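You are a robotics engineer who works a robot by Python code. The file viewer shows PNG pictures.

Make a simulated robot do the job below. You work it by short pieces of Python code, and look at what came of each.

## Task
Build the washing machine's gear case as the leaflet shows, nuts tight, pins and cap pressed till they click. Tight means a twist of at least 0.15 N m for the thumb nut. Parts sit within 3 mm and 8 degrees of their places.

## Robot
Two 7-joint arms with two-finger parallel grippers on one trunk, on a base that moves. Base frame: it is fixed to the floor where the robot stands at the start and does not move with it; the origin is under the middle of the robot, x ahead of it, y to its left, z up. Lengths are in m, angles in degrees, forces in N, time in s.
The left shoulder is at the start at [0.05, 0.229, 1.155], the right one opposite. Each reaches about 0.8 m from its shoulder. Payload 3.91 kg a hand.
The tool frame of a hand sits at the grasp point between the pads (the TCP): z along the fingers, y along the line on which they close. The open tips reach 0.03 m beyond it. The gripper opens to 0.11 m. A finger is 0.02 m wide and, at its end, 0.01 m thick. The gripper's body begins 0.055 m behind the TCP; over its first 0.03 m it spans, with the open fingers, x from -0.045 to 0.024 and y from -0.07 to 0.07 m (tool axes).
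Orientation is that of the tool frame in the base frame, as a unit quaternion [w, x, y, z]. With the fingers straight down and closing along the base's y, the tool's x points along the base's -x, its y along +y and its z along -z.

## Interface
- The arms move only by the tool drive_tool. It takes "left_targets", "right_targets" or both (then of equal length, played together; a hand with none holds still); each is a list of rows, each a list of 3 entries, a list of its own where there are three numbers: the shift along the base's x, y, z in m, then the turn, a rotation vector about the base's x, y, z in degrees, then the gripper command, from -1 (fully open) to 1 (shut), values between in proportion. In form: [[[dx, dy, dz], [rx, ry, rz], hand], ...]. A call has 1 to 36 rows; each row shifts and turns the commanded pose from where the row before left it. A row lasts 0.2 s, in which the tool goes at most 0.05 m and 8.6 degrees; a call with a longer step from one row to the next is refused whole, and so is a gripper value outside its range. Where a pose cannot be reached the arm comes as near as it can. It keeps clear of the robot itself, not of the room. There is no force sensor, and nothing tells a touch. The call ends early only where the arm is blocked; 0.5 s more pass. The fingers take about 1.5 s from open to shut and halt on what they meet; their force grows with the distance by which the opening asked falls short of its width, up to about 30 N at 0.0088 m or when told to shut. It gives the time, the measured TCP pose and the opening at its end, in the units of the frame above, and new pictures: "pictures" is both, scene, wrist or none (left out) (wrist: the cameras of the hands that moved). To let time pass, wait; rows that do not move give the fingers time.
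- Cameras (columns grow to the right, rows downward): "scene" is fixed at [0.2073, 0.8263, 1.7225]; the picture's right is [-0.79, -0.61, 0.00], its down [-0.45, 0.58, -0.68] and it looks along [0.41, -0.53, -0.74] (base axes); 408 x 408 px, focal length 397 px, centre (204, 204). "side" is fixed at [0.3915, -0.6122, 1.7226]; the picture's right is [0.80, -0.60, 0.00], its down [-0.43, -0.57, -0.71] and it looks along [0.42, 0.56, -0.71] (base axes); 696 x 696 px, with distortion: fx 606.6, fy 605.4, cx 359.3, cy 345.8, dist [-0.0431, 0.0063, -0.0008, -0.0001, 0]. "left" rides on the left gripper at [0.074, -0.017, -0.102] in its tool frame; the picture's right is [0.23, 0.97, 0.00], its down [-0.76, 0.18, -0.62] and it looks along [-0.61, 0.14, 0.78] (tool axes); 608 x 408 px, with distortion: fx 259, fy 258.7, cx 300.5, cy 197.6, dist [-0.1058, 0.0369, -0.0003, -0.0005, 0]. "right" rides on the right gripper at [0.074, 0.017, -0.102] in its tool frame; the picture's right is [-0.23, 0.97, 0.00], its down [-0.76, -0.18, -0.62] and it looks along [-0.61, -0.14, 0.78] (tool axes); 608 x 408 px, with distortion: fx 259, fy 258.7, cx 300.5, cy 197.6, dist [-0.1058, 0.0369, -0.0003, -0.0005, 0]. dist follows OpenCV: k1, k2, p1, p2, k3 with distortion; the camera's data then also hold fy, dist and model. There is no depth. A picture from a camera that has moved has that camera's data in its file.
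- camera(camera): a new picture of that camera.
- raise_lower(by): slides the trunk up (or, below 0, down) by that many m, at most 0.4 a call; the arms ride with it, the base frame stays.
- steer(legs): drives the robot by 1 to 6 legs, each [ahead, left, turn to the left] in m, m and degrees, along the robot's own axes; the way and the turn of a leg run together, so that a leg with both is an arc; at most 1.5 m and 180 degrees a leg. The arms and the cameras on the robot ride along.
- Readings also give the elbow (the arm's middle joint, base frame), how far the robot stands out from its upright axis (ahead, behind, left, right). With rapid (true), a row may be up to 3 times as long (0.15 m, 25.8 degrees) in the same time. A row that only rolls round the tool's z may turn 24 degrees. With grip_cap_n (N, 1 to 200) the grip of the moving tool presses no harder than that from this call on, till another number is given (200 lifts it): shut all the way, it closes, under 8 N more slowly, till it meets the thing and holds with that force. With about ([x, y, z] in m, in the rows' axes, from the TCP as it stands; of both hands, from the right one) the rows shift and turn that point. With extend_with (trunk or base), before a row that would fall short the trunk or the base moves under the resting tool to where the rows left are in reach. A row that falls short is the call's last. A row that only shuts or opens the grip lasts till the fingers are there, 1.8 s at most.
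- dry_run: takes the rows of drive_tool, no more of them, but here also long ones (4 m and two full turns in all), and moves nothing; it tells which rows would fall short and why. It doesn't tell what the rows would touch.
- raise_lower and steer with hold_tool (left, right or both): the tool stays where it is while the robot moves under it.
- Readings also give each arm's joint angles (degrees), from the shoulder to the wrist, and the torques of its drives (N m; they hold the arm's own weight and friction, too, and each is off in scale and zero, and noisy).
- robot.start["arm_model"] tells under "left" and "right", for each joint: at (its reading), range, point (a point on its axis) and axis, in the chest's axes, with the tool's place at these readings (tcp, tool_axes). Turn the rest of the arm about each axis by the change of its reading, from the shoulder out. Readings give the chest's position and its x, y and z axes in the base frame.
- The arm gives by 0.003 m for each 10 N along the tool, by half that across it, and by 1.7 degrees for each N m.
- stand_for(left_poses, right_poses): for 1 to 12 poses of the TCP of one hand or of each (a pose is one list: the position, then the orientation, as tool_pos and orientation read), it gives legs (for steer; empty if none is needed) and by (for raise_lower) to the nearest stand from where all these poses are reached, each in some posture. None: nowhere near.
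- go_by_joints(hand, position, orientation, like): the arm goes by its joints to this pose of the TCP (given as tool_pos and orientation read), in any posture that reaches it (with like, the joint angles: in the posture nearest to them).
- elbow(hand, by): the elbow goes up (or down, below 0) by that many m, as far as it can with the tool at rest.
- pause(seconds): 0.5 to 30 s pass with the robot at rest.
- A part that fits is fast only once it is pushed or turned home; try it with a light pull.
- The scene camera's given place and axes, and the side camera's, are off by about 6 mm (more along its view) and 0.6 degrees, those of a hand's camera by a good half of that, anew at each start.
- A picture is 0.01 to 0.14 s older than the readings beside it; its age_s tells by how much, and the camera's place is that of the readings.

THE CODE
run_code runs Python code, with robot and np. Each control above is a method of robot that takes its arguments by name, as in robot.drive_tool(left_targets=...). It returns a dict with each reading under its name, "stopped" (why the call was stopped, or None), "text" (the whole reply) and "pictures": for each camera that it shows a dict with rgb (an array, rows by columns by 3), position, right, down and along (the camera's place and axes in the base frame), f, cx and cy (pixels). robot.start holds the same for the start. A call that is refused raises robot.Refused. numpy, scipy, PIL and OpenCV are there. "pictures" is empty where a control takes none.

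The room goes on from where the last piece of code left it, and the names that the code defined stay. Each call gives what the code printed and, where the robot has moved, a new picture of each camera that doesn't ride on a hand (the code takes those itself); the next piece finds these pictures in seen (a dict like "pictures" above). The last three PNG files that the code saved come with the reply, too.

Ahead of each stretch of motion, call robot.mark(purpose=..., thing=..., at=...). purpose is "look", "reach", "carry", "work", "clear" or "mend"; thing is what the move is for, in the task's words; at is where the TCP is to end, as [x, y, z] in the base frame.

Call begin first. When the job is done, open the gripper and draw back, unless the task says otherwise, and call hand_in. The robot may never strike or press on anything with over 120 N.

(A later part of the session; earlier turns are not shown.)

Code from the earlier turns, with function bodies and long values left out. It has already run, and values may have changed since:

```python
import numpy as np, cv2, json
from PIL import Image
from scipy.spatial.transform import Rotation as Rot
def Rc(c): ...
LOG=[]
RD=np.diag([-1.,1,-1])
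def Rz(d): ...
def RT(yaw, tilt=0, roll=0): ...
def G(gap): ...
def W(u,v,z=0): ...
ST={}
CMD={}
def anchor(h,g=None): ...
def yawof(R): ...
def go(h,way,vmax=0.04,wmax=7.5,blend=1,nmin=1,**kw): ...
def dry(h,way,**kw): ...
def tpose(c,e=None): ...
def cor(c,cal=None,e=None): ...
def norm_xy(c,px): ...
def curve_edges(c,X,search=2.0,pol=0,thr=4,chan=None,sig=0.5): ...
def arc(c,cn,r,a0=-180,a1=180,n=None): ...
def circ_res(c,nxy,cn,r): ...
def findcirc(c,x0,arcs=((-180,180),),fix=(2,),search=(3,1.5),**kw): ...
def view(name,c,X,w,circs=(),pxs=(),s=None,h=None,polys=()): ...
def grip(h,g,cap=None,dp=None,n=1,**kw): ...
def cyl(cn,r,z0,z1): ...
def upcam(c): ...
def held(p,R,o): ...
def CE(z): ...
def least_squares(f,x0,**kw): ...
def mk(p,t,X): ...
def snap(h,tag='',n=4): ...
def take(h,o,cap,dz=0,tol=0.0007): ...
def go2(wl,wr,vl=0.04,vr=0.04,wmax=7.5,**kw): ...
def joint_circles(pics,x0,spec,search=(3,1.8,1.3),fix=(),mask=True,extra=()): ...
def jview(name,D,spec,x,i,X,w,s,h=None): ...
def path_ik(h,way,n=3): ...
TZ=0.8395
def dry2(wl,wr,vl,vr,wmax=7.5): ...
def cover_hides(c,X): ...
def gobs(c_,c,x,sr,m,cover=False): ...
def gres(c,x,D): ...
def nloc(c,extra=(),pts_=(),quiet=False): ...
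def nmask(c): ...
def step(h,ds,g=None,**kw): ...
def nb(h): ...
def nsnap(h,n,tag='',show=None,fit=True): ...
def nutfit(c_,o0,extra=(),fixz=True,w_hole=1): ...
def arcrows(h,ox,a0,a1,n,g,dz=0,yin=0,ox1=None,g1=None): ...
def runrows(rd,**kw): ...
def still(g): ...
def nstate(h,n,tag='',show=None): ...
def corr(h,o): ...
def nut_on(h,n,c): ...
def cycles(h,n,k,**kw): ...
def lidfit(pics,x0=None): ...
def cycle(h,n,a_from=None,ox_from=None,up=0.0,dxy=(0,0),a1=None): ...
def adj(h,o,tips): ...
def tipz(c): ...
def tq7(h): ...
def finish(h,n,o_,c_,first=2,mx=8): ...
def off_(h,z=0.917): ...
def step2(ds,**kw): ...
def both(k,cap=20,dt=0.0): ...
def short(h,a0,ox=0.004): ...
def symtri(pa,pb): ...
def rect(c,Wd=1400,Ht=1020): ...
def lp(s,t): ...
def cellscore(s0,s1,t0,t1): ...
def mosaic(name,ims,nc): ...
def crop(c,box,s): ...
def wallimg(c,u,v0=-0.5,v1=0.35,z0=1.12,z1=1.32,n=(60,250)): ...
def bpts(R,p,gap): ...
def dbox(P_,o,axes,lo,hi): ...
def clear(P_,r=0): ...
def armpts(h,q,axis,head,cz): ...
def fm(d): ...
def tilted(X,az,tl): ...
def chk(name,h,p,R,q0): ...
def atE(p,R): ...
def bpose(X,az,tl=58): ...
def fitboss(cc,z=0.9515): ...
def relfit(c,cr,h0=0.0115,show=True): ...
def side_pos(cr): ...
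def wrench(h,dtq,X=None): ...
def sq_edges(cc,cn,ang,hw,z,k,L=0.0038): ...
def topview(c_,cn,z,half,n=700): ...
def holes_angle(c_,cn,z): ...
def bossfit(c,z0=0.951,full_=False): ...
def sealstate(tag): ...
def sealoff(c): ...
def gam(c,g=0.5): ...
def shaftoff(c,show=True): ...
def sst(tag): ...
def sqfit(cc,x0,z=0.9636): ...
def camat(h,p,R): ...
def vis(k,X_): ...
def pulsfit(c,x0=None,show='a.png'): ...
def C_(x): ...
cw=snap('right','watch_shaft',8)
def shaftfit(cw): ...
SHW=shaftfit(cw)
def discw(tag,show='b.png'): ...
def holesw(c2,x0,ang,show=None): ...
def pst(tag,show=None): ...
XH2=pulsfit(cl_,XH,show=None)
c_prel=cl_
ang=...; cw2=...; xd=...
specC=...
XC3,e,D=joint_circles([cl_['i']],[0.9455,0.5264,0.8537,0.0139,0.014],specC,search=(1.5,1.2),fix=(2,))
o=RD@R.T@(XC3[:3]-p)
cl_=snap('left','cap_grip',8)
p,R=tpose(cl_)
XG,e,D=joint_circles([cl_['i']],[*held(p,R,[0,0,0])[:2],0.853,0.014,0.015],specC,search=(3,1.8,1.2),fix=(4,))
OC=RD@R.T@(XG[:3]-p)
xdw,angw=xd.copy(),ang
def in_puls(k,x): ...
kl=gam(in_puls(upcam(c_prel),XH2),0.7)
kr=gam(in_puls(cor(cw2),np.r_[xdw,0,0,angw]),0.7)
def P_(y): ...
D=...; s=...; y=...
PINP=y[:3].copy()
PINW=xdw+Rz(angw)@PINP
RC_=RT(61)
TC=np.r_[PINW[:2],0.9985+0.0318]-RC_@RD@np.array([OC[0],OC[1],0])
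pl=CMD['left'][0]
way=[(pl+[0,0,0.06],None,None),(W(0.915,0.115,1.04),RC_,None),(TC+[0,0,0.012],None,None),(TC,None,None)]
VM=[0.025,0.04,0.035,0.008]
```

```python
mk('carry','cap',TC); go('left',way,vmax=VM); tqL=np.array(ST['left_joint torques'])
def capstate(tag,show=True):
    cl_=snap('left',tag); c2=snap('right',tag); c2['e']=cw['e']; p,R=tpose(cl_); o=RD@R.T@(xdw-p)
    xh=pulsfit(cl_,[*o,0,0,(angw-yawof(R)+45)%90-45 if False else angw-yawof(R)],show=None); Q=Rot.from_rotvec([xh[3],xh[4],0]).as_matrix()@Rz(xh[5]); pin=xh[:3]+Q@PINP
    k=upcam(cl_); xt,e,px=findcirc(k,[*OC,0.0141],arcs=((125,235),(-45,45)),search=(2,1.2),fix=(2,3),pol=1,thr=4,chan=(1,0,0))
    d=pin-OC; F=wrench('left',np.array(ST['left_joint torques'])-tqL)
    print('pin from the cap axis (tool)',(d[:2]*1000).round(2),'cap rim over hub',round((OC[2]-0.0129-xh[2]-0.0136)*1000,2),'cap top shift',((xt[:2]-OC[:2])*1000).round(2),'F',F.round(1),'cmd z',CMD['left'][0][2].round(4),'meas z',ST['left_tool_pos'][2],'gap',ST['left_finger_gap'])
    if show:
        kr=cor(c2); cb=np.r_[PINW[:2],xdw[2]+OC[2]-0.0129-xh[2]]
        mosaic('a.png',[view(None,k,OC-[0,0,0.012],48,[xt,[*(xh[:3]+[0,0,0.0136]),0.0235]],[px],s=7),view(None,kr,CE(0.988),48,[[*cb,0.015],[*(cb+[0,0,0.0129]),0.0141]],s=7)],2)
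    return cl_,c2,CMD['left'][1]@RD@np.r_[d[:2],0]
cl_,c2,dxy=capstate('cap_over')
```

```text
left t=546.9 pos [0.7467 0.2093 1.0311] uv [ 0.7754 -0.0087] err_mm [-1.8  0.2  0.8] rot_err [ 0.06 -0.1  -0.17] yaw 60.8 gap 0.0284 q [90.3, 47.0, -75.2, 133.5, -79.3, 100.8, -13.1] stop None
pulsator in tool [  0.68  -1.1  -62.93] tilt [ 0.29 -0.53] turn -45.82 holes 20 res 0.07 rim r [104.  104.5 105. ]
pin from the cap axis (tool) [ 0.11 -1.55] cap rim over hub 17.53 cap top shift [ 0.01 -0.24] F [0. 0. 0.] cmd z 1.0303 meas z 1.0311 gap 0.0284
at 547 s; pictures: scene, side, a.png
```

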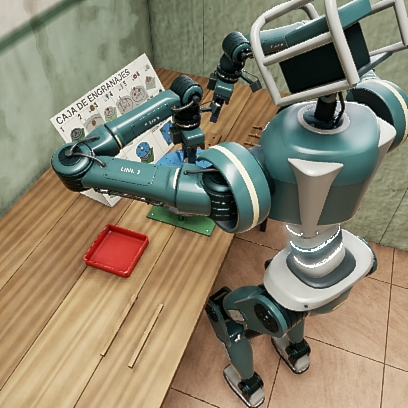

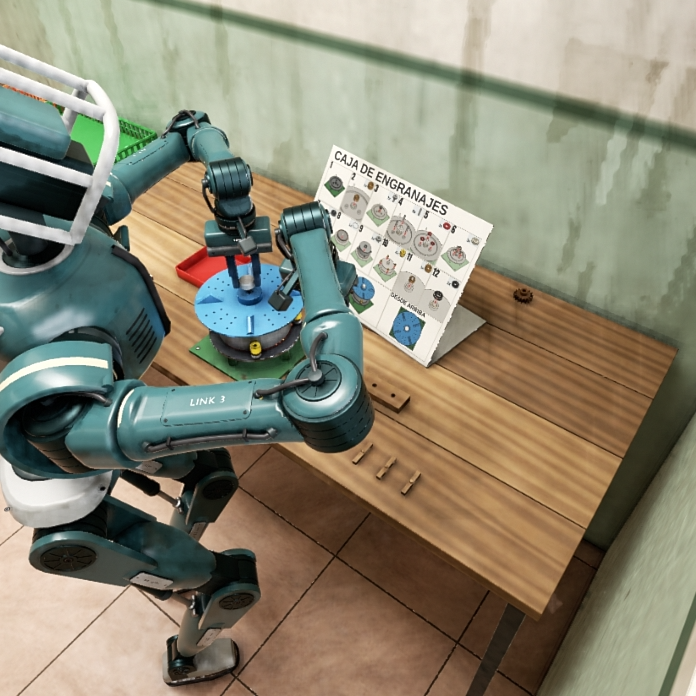

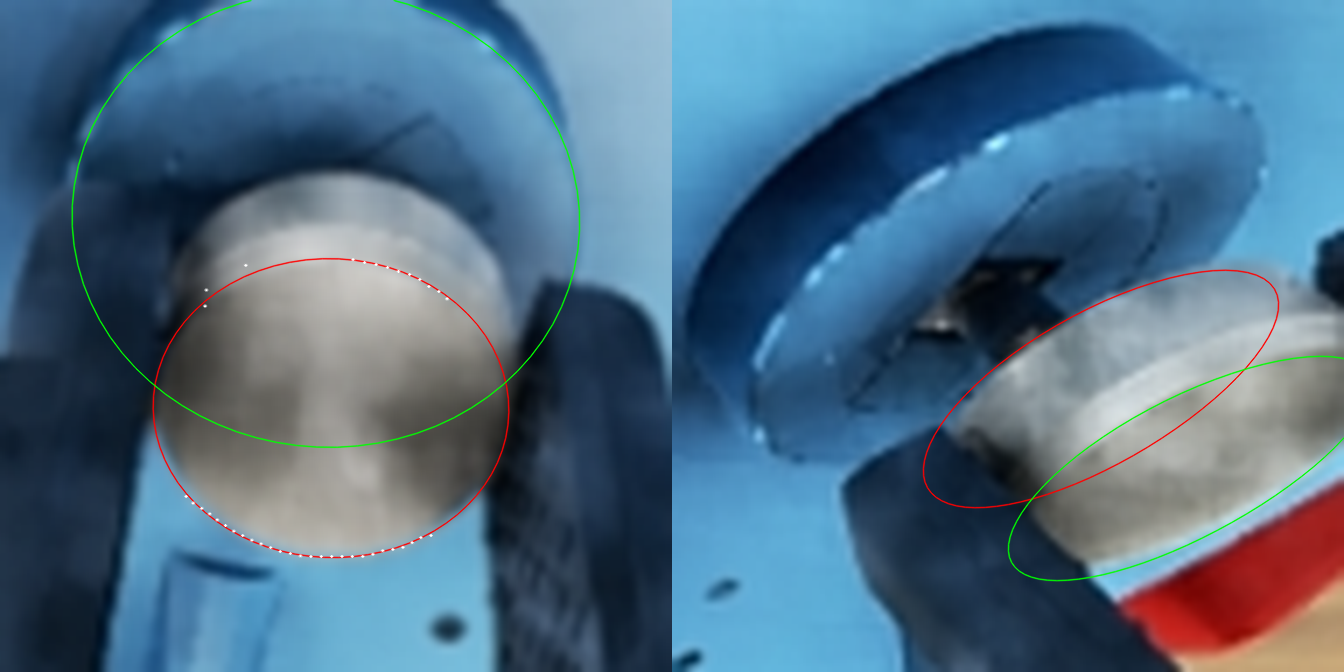

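```python
mk('carry','cap',TC-[0,0,0.0175])
step('left',[0.85*dxy+[0,0,-0.002],[0,0,-0.002],[0,0,-0.0015]])
cl_,c2,dxy=capstate('cap_low')
```

```text
pulsator in tool [ -0.12   1.01 -57.68] tilt [ 0.11 -0.35] turn -45.86 holes 21 res 0.07 rim r [104.3 104.5 104.9]
pin from the cap axis (tool) [-0.63  0.64] cap rim over hub 12.28 cap top shift [-0.  -0.2] F [-0.2 -0.   2.8] cmd z 1.0248 meas z 1.0245 gap 0.0284
at 548 s; pictures: scene, side, a.png
```

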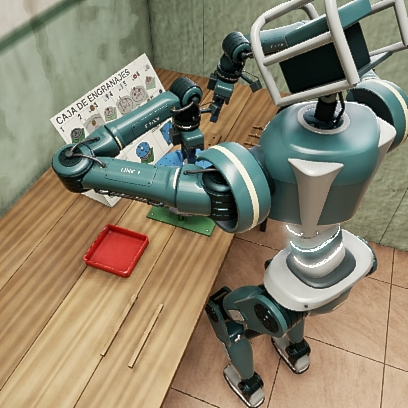

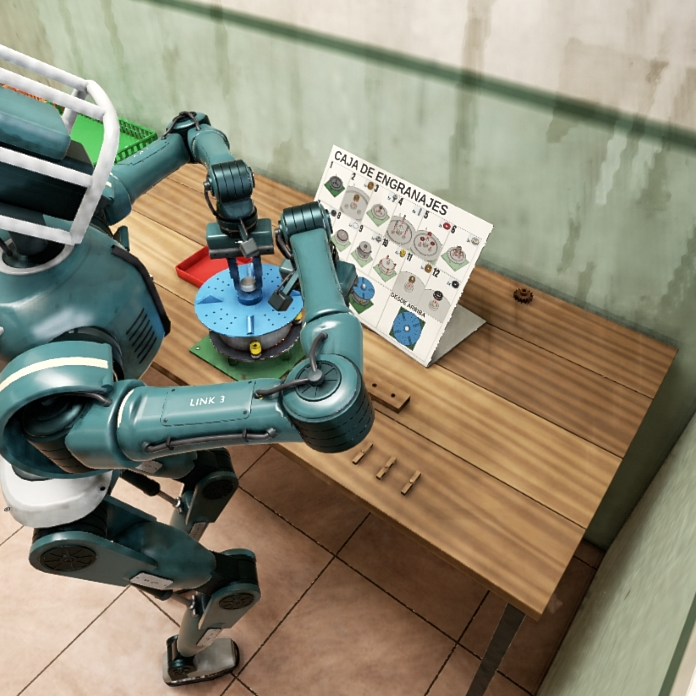

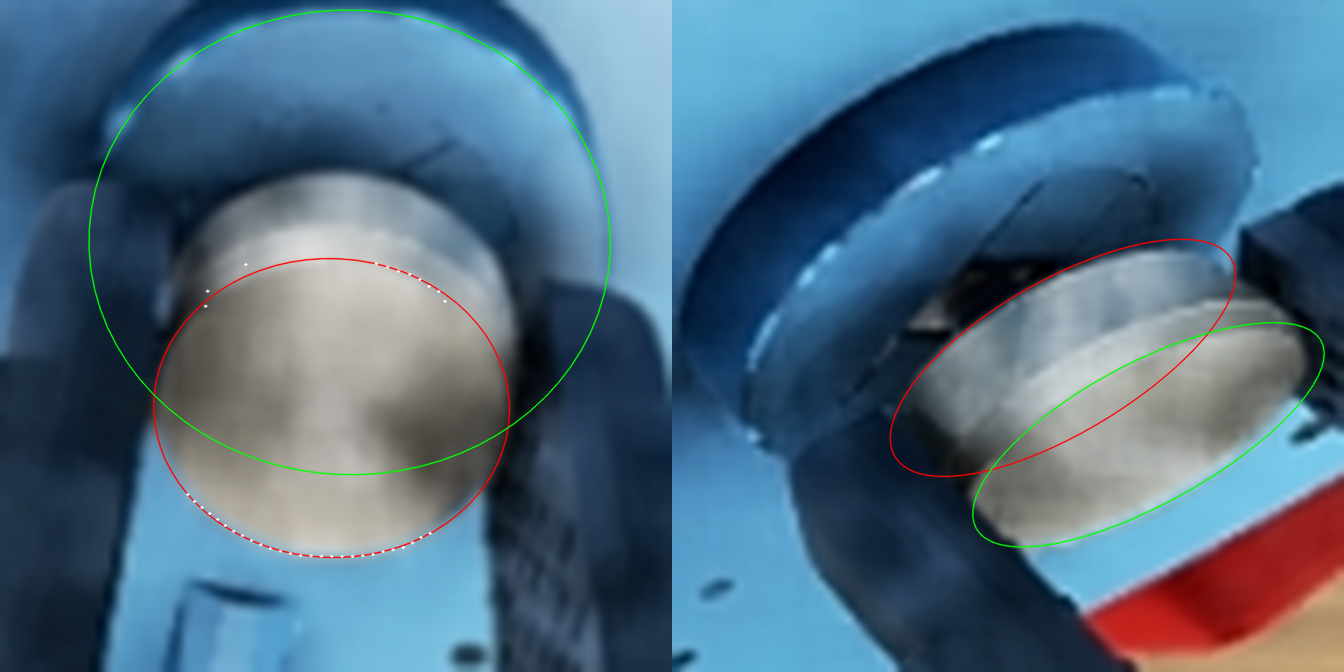

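```python
step('left',[0.8*dxy+[0,0,-0.0008]])
cl_,c2,dxy=capstate('cap_low2',False); tqL=0.5*(tqL+np.array(ST['left_joint torques']))
```

```text
pulsator in tool [  0.38  -0.06 -57.  ] tilt [ 0.27 -0.49] turn -45.83 holes 20 res 0.06 rim r [104.  104.5 104.8]
pin from the cap axis (tool) [-0.18 -0.49] cap rim over hub 11.6 cap top shift [-0.01 -0.16] F [-0.3 -0.5 -0.7] cmd z 1.024 meas z 1.0236 gap 0.0284
at 548 s; pictures: scene, side
```

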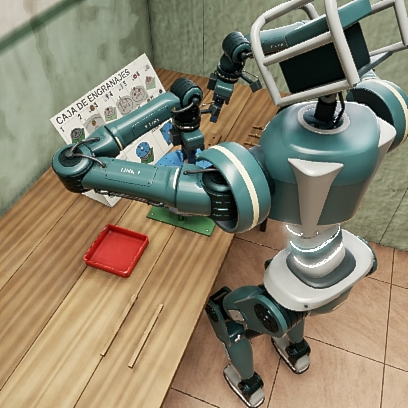

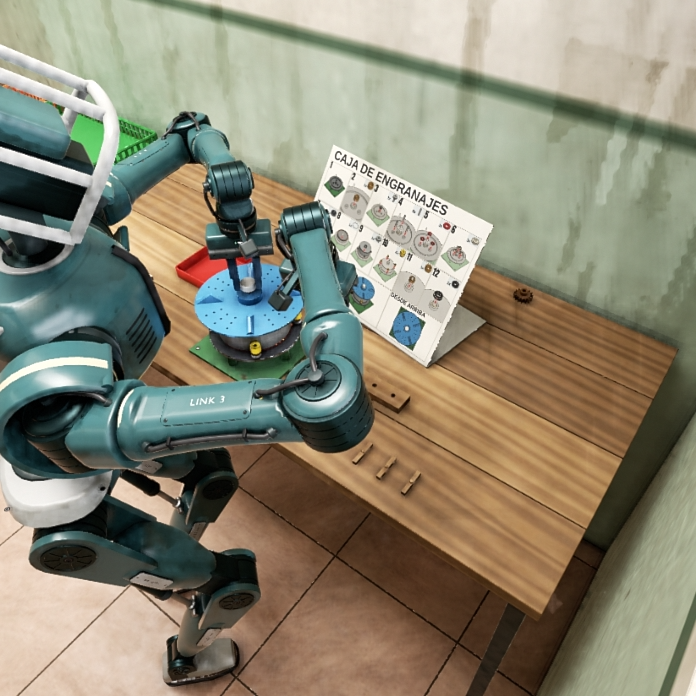

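```python
step('left',[0.4*dxy+[0,0,-0.001],[0,0,-0.001],[0,0,-0.0015],[0,0,-0.0015]])
cl_,c2,dxy=capstate('cap_on')
```

```text
pulsator in tool [  0.67   0.53 -52.3 ] tilt [ 0.09 -0.32] turn -45.78 holes 21 res 0.08 rim r [104.3 104.5 104.7]
pin from the cap axis (tool) [0.18 0.17] cap rim over hub 6.9 cap top shift [-0.04 -0.13] F [ 0.2  0.2 -0.3] cmd z 1.019 meas z 1.0194 gap 0.0284
at 549 s; pictures: scene, side, a.png
```

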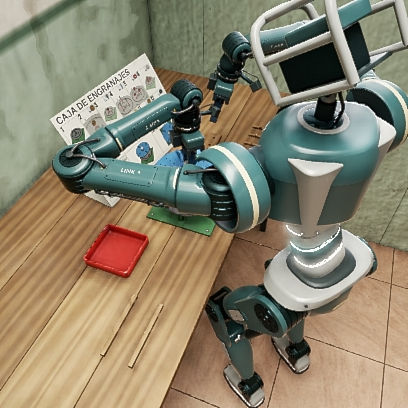

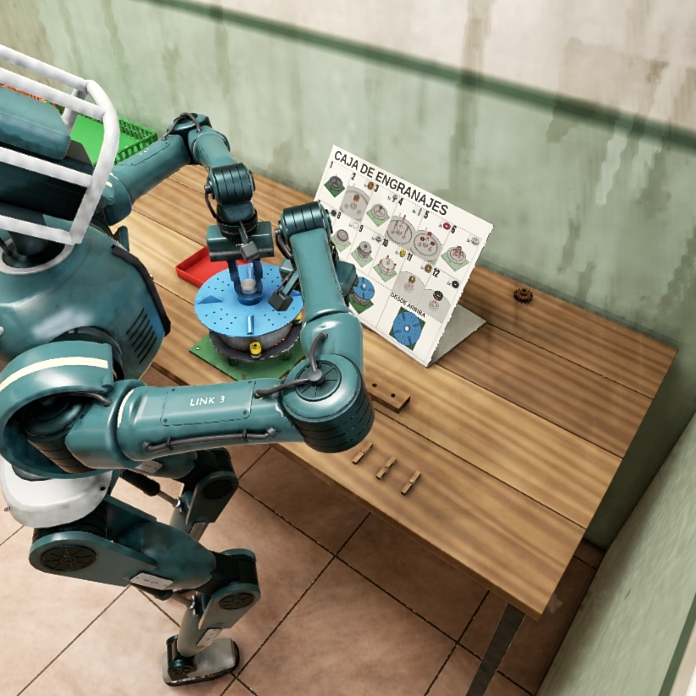

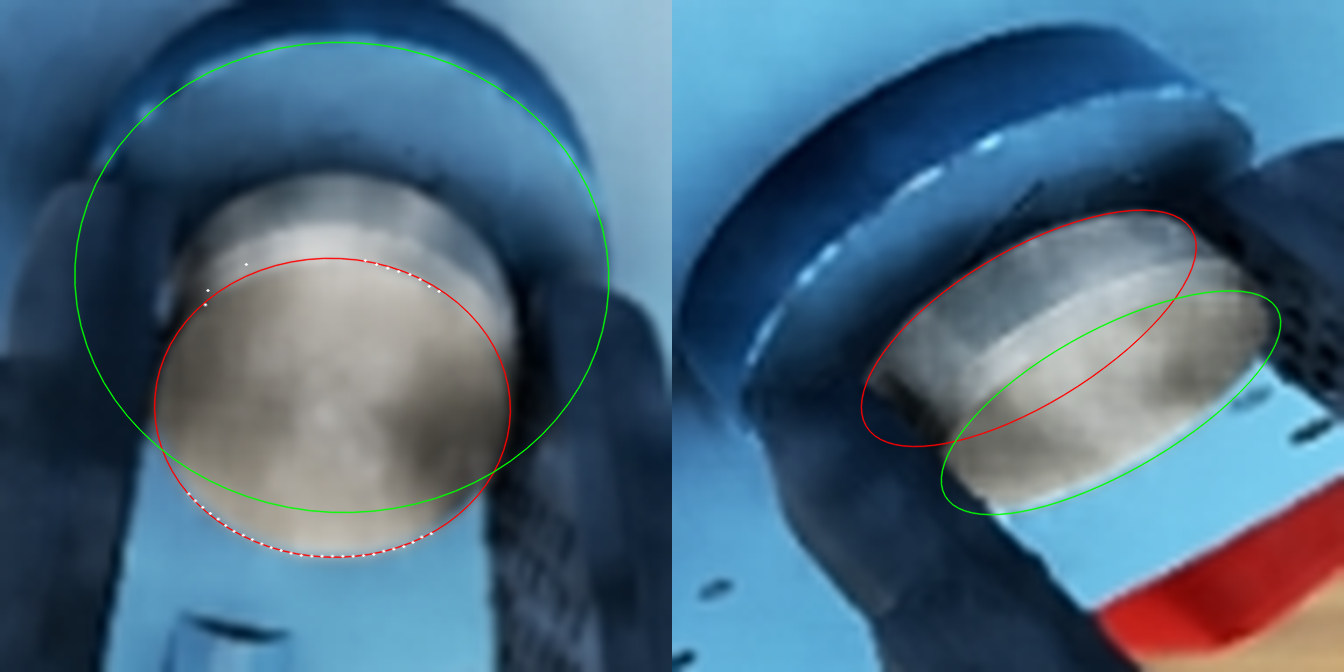

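```python
mk('work','cap',CMD['left'][0]-[0,0,0.007])
step('left',[[0,0,-0.003],[0,0,-0.003],[0,0,-0.002],[0,0,-0.002]])
cl_,c2,dxy=capstate('cap_press')
```

```text
pulsator in tool [  0.39   0.3  -46.44] tilt [ 0.54 -0.24] turn -45.67 holes 20 res 0.08 rim r [104.2 104.5 104.8]
pin from the cap axis (tool) [-0.07 -0.24] cap rim over hub 1.04 cap top shift [-0.11 -0.43] F [ -0.7  -2.1 -13.5] cmd z 1.009 meas z 1.0134 gap 0.0284
at 551 s; pictures: scene, side, a.png
```

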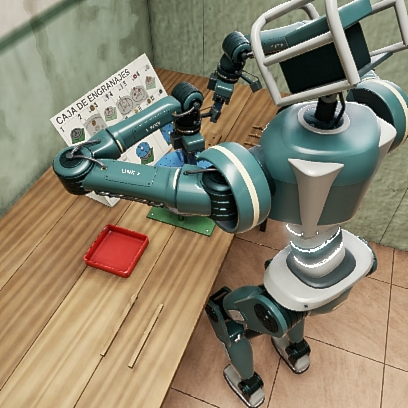

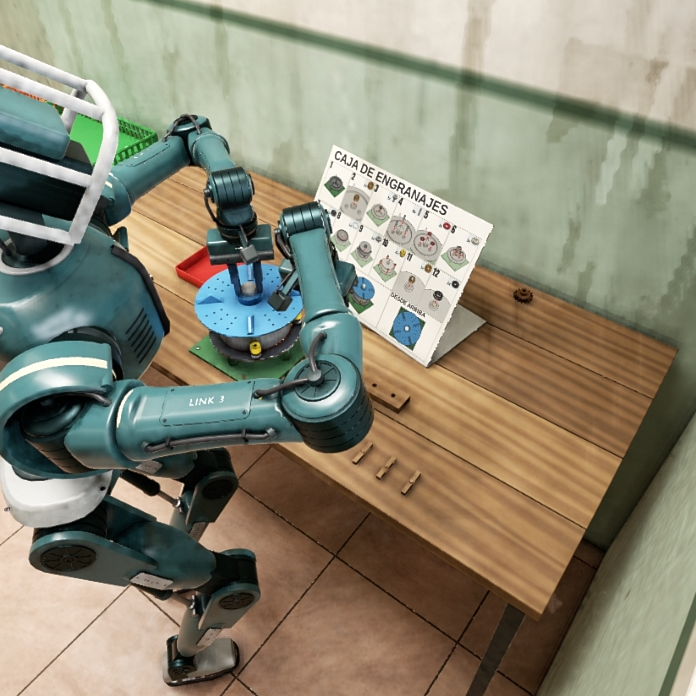

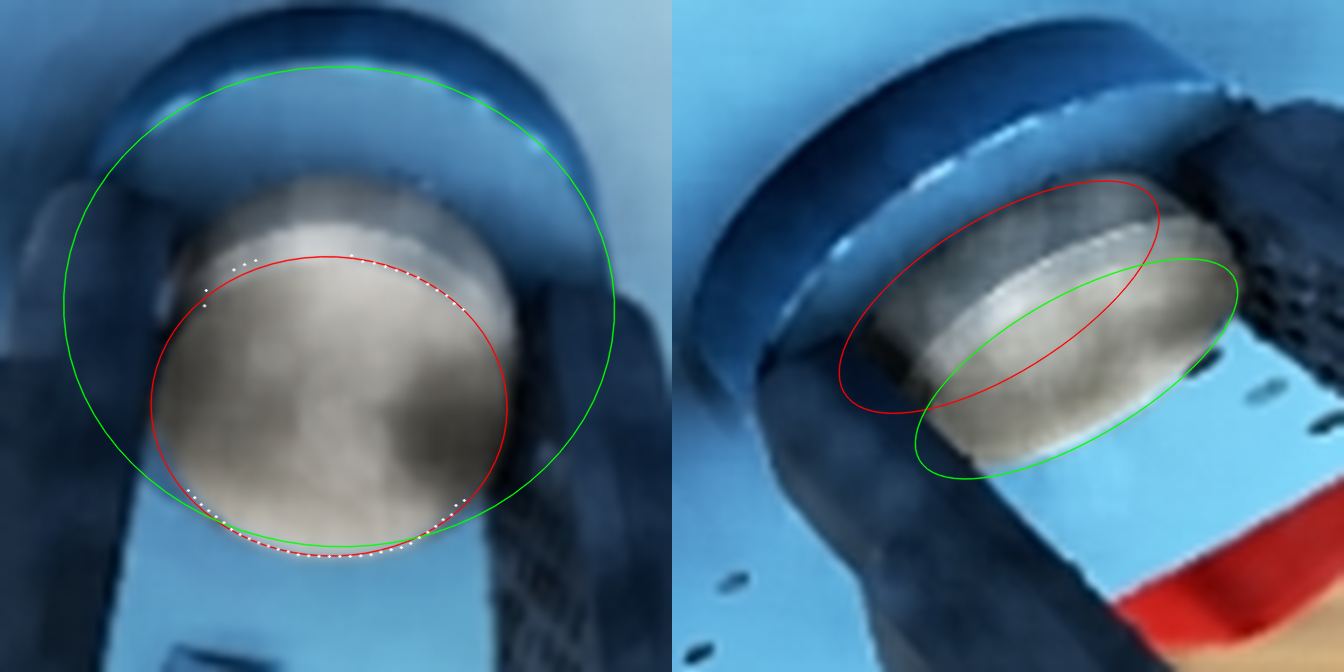

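```python
step('left',[[0.0002,0.0006,-0.0018],[0,0,-0.0018],[0,0,-0.0016]])
cl_,c2,dxy=capstate('cap_press2')
```

```text
pulsator in tool [  0.55   0.24 -44.82] tilt [ 0.56 -0.38] turn -45.16 holes 22 res 0.06 rim r [104.2 104.5 104.7]
pin from the cap axis (tool) [ 0.04 -0.31] cap rim over hub -0.58 cap top shift [1.17 0.04] F [ -0.8  -0.7 -23.5] cmd z 1.0038 meas z 1.0117 gap 0.0287
at 551 s; pictures: scene, side, a.png
```

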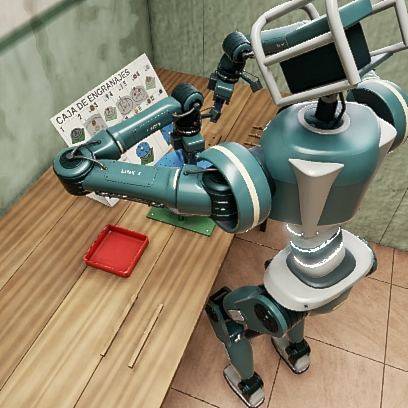

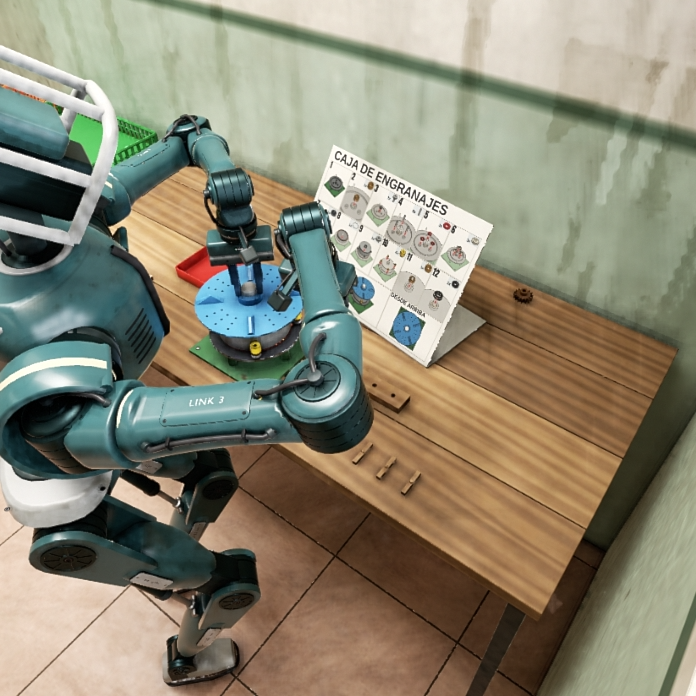

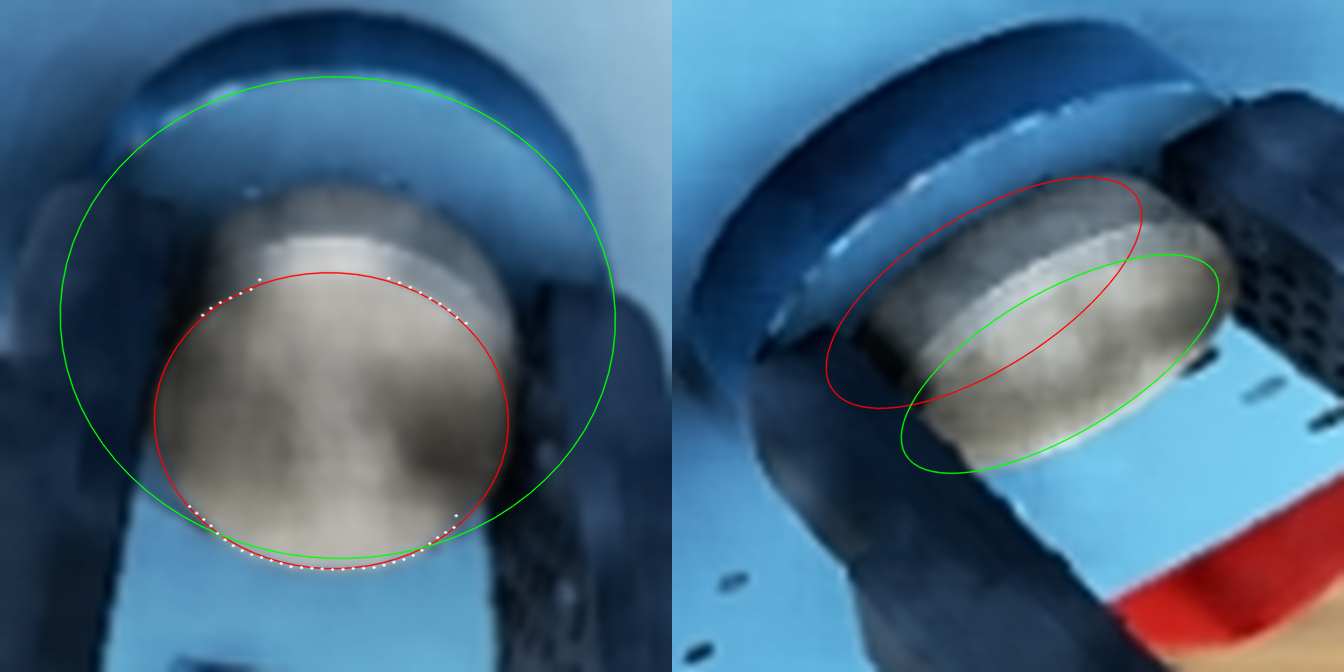

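```python
def capw(c2):
    """the cap's top in the resting right camera, against the pulsator in the same picture"""
    x,a=holesw(c2,xdw,angw); k=cor(c2); y=np.array([x[0],x[1],x[2]+0.0275,0.0141])
    for sr in(3,1.5):
        px=curve_edges(k,arc(k,y[:3],y[3],135,225,24),sr,pol=1,thr=6,chan=(1,0,-1)); N_=norm_xy(k,px)
        y[2]=least_squares(lambda z:circ_res(k,N_,np.r_[y[:2],z],y[3]),y[2:3],loss='soft_l1',f_scale=0.3,x_scale=0.001).x[0]
    print('   cap top over disc top',round((y[2]-x[2])*1000,2),len(px)); return y
for i in(len(LOG)-5,len(LOG)-3,len(LOG)-1): print(LOG[i]['tag']); capw(LOG[i])
step('left',[[0,0,0.004],[0,0,0.0037]])
runrows({'left':[still(1),still(1)]},grip_cap_n=3); print(ST['left_finger_gap'])
step('left',[[0,0,0.0015],[0,0,0.0015],[0,0,0.0015]])
cl_,c2,dxy=capstate('cap_pull'); capw(c2);
```

```text
cap_on
holes: from the shaft [-0.94 -1.37] disc top 968.2 turn 15.08 n 19 res 0.11 sig [0.07 0.17 0.16]
Traceback (most recent call last):
  File "code302", line 8, in <module>
    for i in(len(LOG)-5,len(LOG)-3,len(LOG)-1): print(LOG[i]['tag']); capw(LOG[i])
                                                                      ~~~~^^^^^^^^
  File "code302", line 5, in capw
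    px=curve_edges(k,arc(k,y[:3],y[3],135,225,24),sr,pol=1,thr=6,chan=(1,0,-1)); N_=norm_xy(k,px)
                                                                                    ~~~~~~~^^^^^^
  File "code15", line 30, in norm_xy
    k,d=K(c); return cv2.undistortPointsIter(np.array(px,float).reshape(-1,1,2),k,d,None,None,(3,100,1e-10)).reshape(-1,2)
                     ~~~~~~~~~~~~~~~~~~~~~~~^^^^^^^^^^^^^^^^^^^^^^^^^^^^^^^^^^^^^^^^^^^^^^^^^^^^^^^^^^^^^^^^
cv2.error: OpenCV(4.12.0) /io/opencv/modules/calib3d/src/undistort.dispatch.cpp:347: error: (-215:Assertion failed) CV_IS_MAT(_src) && CV_IS_MAT(_dst) && (_src->rows == 1 || _src->cols == 1) && (_dst->rows == 1 || _dst->cols == 1) && _src->cols + _src->rows - 1 == _dst->rows + _dst->cols - 1 && (CV_MAT_TYPE(_src->type) == CV_32FC2 || CV_MAT_TYPE(_src->type) == CV_64FC2) && (CV_MAT_TYPE(_dst->type) == CV_32FC2 || CV_MAT_TYPE(_dst->type) == CV_64FC2) in function 'cvUndistortPointsInternal'
at 551 s; pictures: none, as the robot has not moved
```

```python
for i in(len(LOG)-3,len(LOG)-1): print(LOG[i]['tag']); capw(LOG[i])
step('left',[[0,0,0.004],[0,0,0.0037]])
runrows({'left':[still(1),still(1)]},grip_cap_n=3); print(ST['left_finger_gap'])
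step('left',[[0,0,0.0015],[0,0,0.0015],[0,0,0.0015]])
cl_=snap('left','cap_pull'); c2=snap('right','cap_pull'); c2['e']=cw['e']; print(ST['left_tool_pos'],ST['left_finger_gap'],wrench('left',np.array(ST['left_joint torques'])-tqL).round(1))
mosaic('a.png',[view(None,cor(LOG[i]),CE(0.988),48,s=7) for i in(len(LOG)-3,len(LOG)-1)],2); capw(c2);
```

```text
cap_press
holes: from the shaft [-1.95 -2.03] disc top 968.6 turn 15.45 n 18 res 0.15 sig [0.07 0.19 0.2 ]
   cap top over disc top 27.43 24
cap_press2
holes: from the shaft [-2.17 -2.16] disc top 968.5 turn 15.86 n 18 res 0.17 sig [0.07 0.19 0.2 ]
   cap top over disc top 27.4 24
0.0291
[0.7476, 0.2084, 1.0131] 0.0291 [0.4 0.8 6.2]
holes: from the shaft [-1.78 -2.19] disc top 970.5 turn 15.84 n 18 res 0.11 sig [0.07 0.16 0.15]
   cap top over disc top 27.59 24
at 553 s; pictures: scene, side, a.png
```

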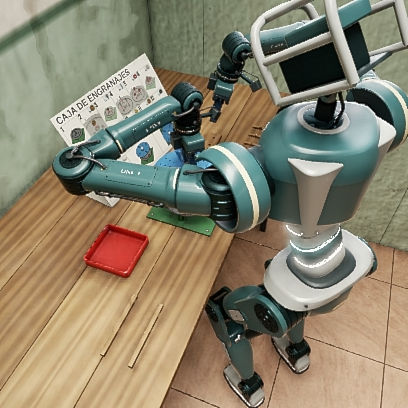

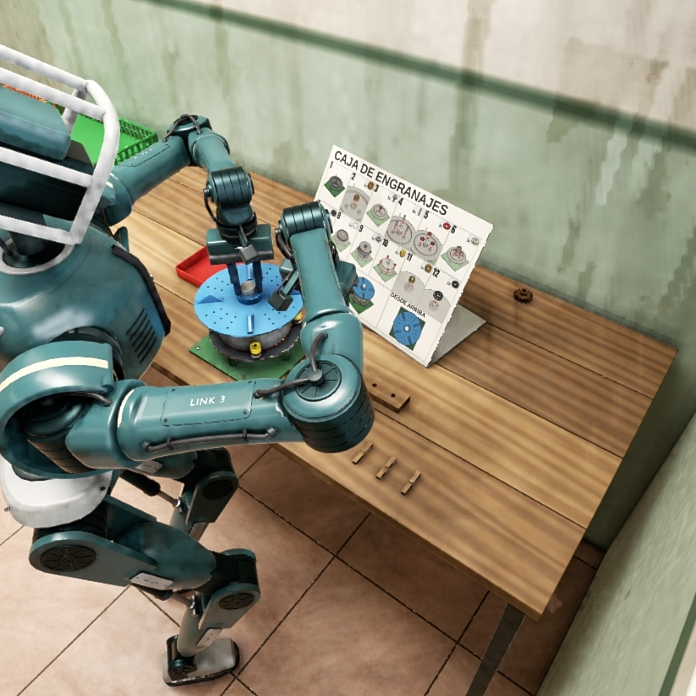

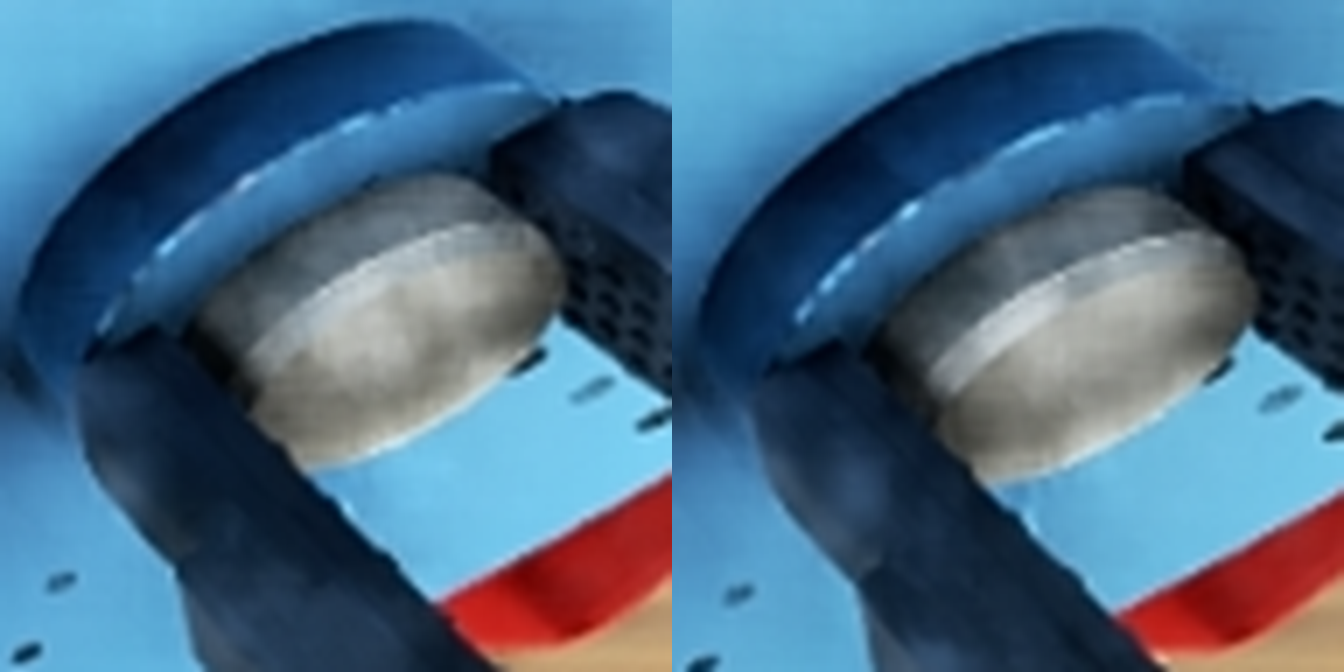

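```python
step('left',[[0.0011,0.0012,-0.0008],[0.0003,0.0003,-0.002],[0,0,-0.002],[0,0,-0.0008]])
c2=snap('right','cap_set'); c2['e']=cw['e']; capw(c2); print(ST['left_tool_pos'],CMD['left'][0],wrench('left',np.array(ST['left_joint torques'])-tqL).round(1),(SHW-CE(0)[:2])*1000)
```

```text
holes: from the shaft [-0.8 -1.7] disc top 968.2 turn 15.78 n 18 res 0.09 sig [0.08 0.18 0.15]
   cap top over disc top 27.45 24
[0.7482, 0.2097, 1.012] [0.7507 0.2103 1.0104] [ 2.   2.8 -1.5] [0.0437 0.8941]
at 555 s; pictures: scene, side
```

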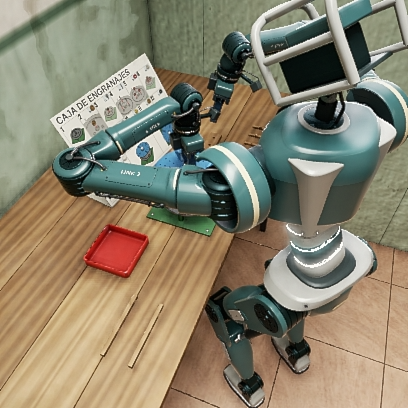

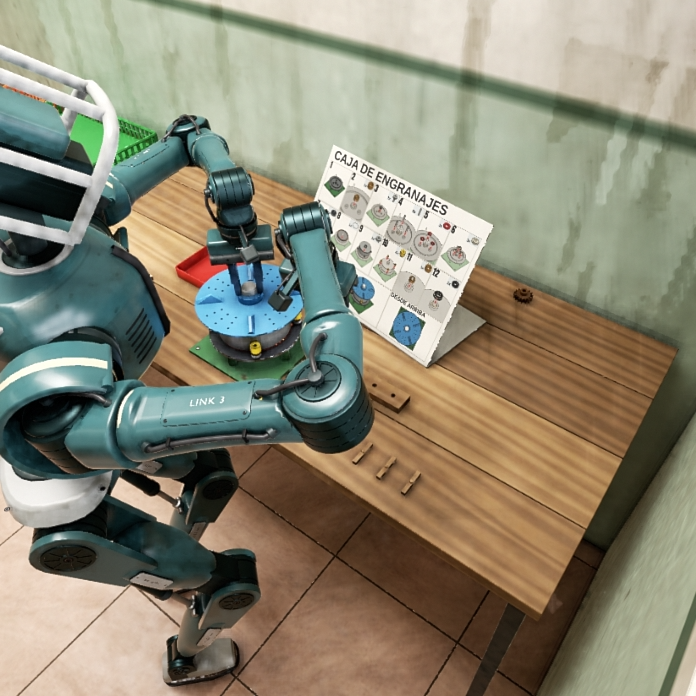

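```python
pl=CMD['left'][0]; END=W(0.80,0.24,1.075)
way=[(pl+[0,0,0.05],None,G(0.06)),(END,RT(70),-1)]
mk('clear','cap',END); grip('left',G(0.044),cap=30); dry('left',way,vmax=[0.022,0.04]); go('left',way,vmax=[0.022,0.04])
c2=snap('right','final',8); nloc(c2,[cyl(CE(0),0.108,0.96,0.99)]); print(cw['e']); y=capw(c2); print((y[:2]-CE(0)[:2])*1000)
cl_=snap('left','final',8)
Image.fromarray(crop(c2,(0,0,608,408),2)).save('a.png'); Image.fromarray(crop(cl_,(0,0,608,408),2)).save('b.png')
cs=snap('scene','final'); cd=snap('side','final'); mosaic('c.png',[view(None,cor(cd),CE(0.93),80,s=5),view(None,cor(cs),CE(0.93),57,s=7)],2)
```

```text
left t=555.2 pos [0.7486 0.2108 1.0112] uv [ 0.7777 -0.0078] err_mm [-2.1  0.5  0.8] rot_err [-0.24 -0.27 -0.07] yaw 60.9 gap 0.0436 q [87.5, 47.9, -76.5, 134.3, -83.3, 99.4, -13.8] stop None
11 rows: left hand would fall short: row 7, 8, 9, 10 (row 7: joint 4 at its end (1 is at the shoulder); short by 0.011 m and 0.0 degrees; the last pose is in reach with the trunk moved by -0.05 m; with extend_with the robot looks for a place from which the rows are in reach)
left t=557.1 pos [0.7268 0.3245 1.0657] uv [0.7887 0.1075] err_mm [  26.3 -130.4   -9.3] rot_err [-0.09 -0.07 -4.91] yaw 65.1 gap 0.0866 q [92.9, 74.2, -65.3, 144.1, -66.8, 105.0, -23.2] stop None
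  nloc e [-0.7  0.1  0.2] [0.   0.01 0.  ] pose-cmd [-0.5 -1.   1. ] sig [0.62 0.59 0.97] ['e0:10/0.01', 's3:16/0.08', 'b3:26/-0.10']
[-0.0006 -0.0006  0.0001 -0.      0.      0.0002]
holes: from the shaft [-1.44 -1.66] disc top 968.7 turn 15.98 n 22 res 0.13 sig [0.06 0.16 0.15]
   cap top over disc top 27.56 24
[-1.4    -0.7667]
at 557 s; pictures: scene, side, a.png, b.png, c.png
```

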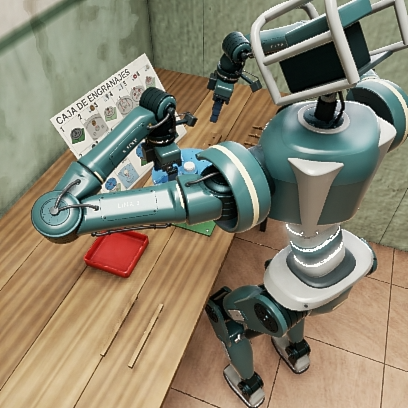

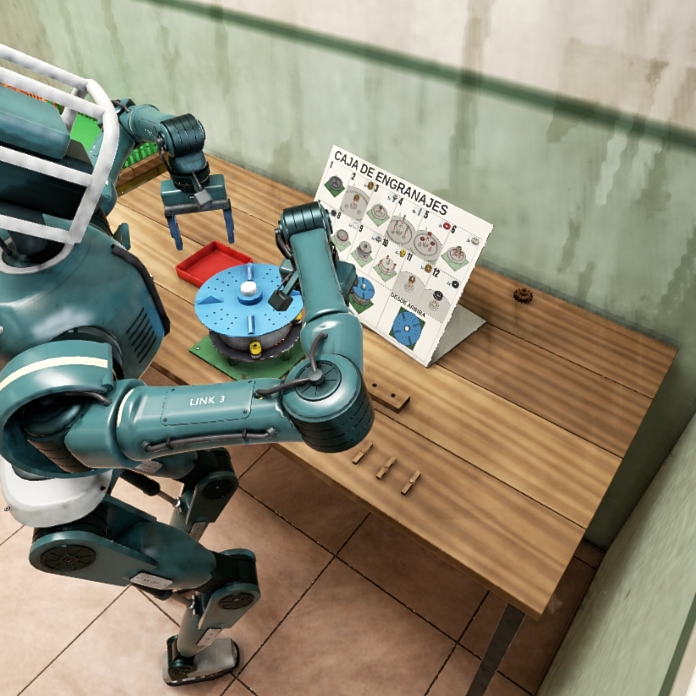

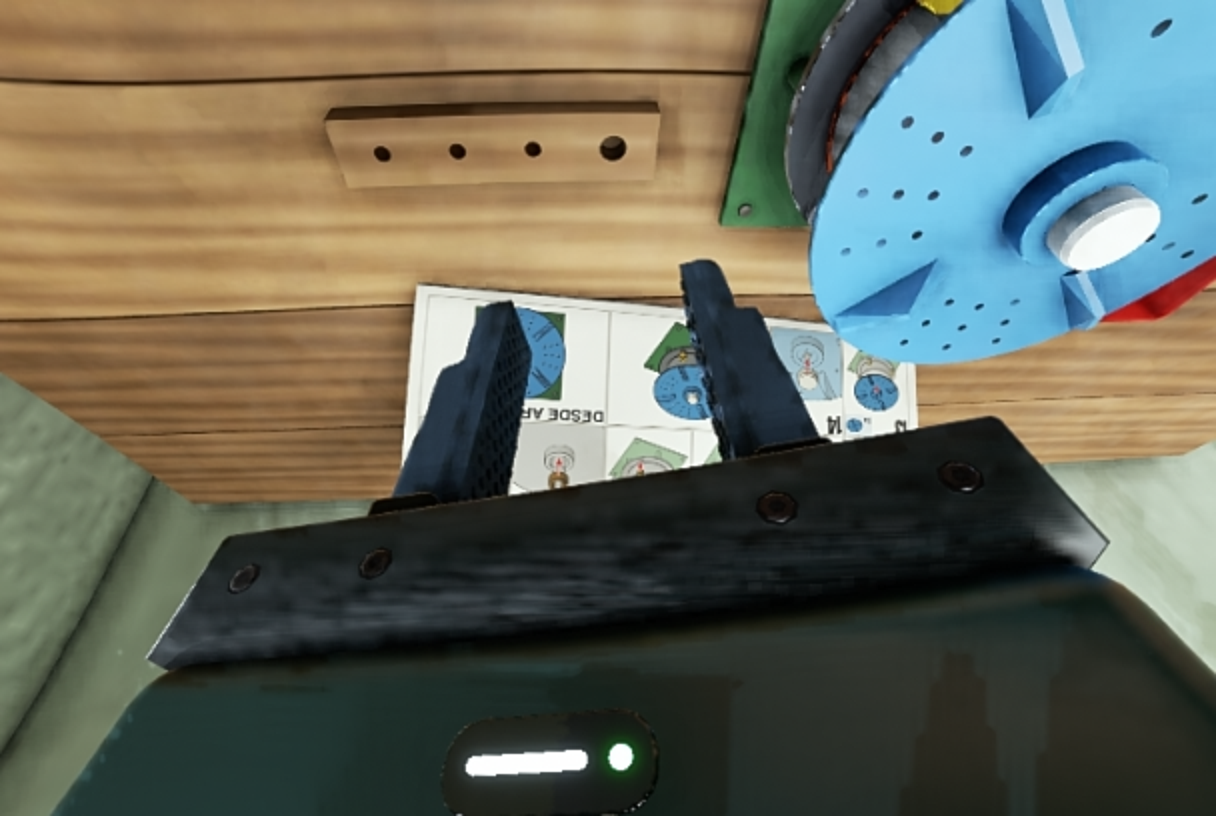

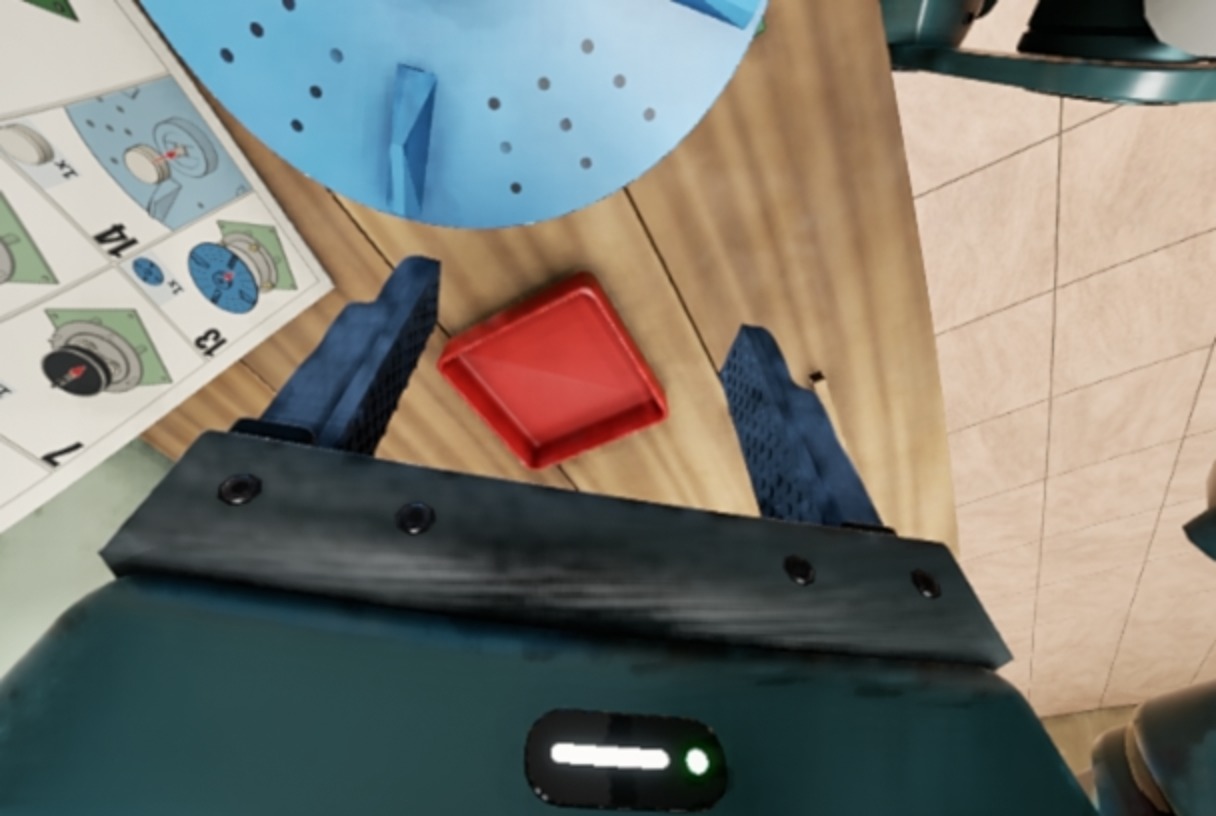

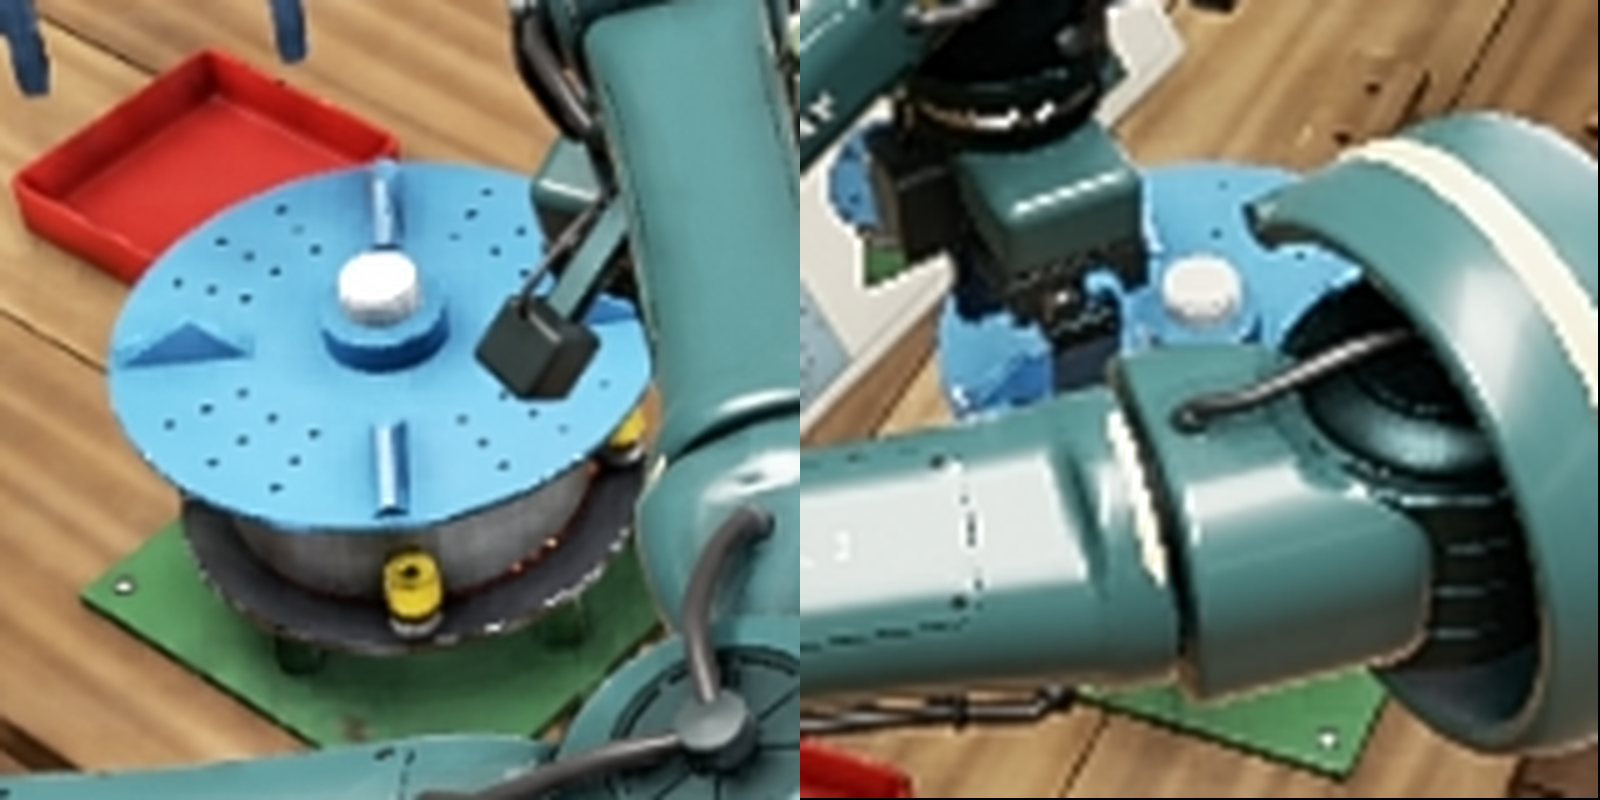

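```python
anchor('left'); CMD['left'][2]=G(ST['left_finger_gap'])
wl=[(W(0.86,0.27,1.08),None,-1)]; wr=[(W(0.74,-0.26,1.10),None,-1)]
if dry2(wl,wr,0.035,0.02):
    mk('clear','gear case',wl[0][0]); go2(wl,wr,0.035,0.02)
cs=snap('scene','end'); cd=snap('side','end')
mosaic('a.png',[crop(LOG[2],(100,120,696,620),1),crop(cd,(100,120,696,620),1)],2); mosaic('b.png',[crop(LOG[3],(0,30,300,408),2),crop(cs,(0,30,300,408),2)],2)
c2=snap('right','end',8); Image.fromarray(crop(c2,(0,0,608,408),2)).save('c.png'); print(ST['left_finger_gap'],ST['right_finger_gap'])
```

```text
7 6 every row is in reach
left t=558.9 pos [0.7504 0.5024 1.0809] uv [0.8612 0.2716] err_mm [0.7 1.9 0.9] rot_err [-0.1  -0.06  0.  ] yaw 65.1 gap 0.1085 q [86.8, 111.9, -60.4, 131.8, -70.5, 108.5, -72.9] stop None
right t=558.9 pos [ 0.784  -0.0425  1.1009] uv [ 0.7406 -0.2608] err_mm [ 0.8 -0.6  0.9] rot_err [ 0.17 -0.19  0.01] yaw 30.2 gap 0.1096 q [106.4, 36.3, -84.7, 110.1, -78.9, 85.8, -153.2] stop None
0.1085 0.1096
at 559 s; pictures: scene, side, a.png, b.png, c.png
```

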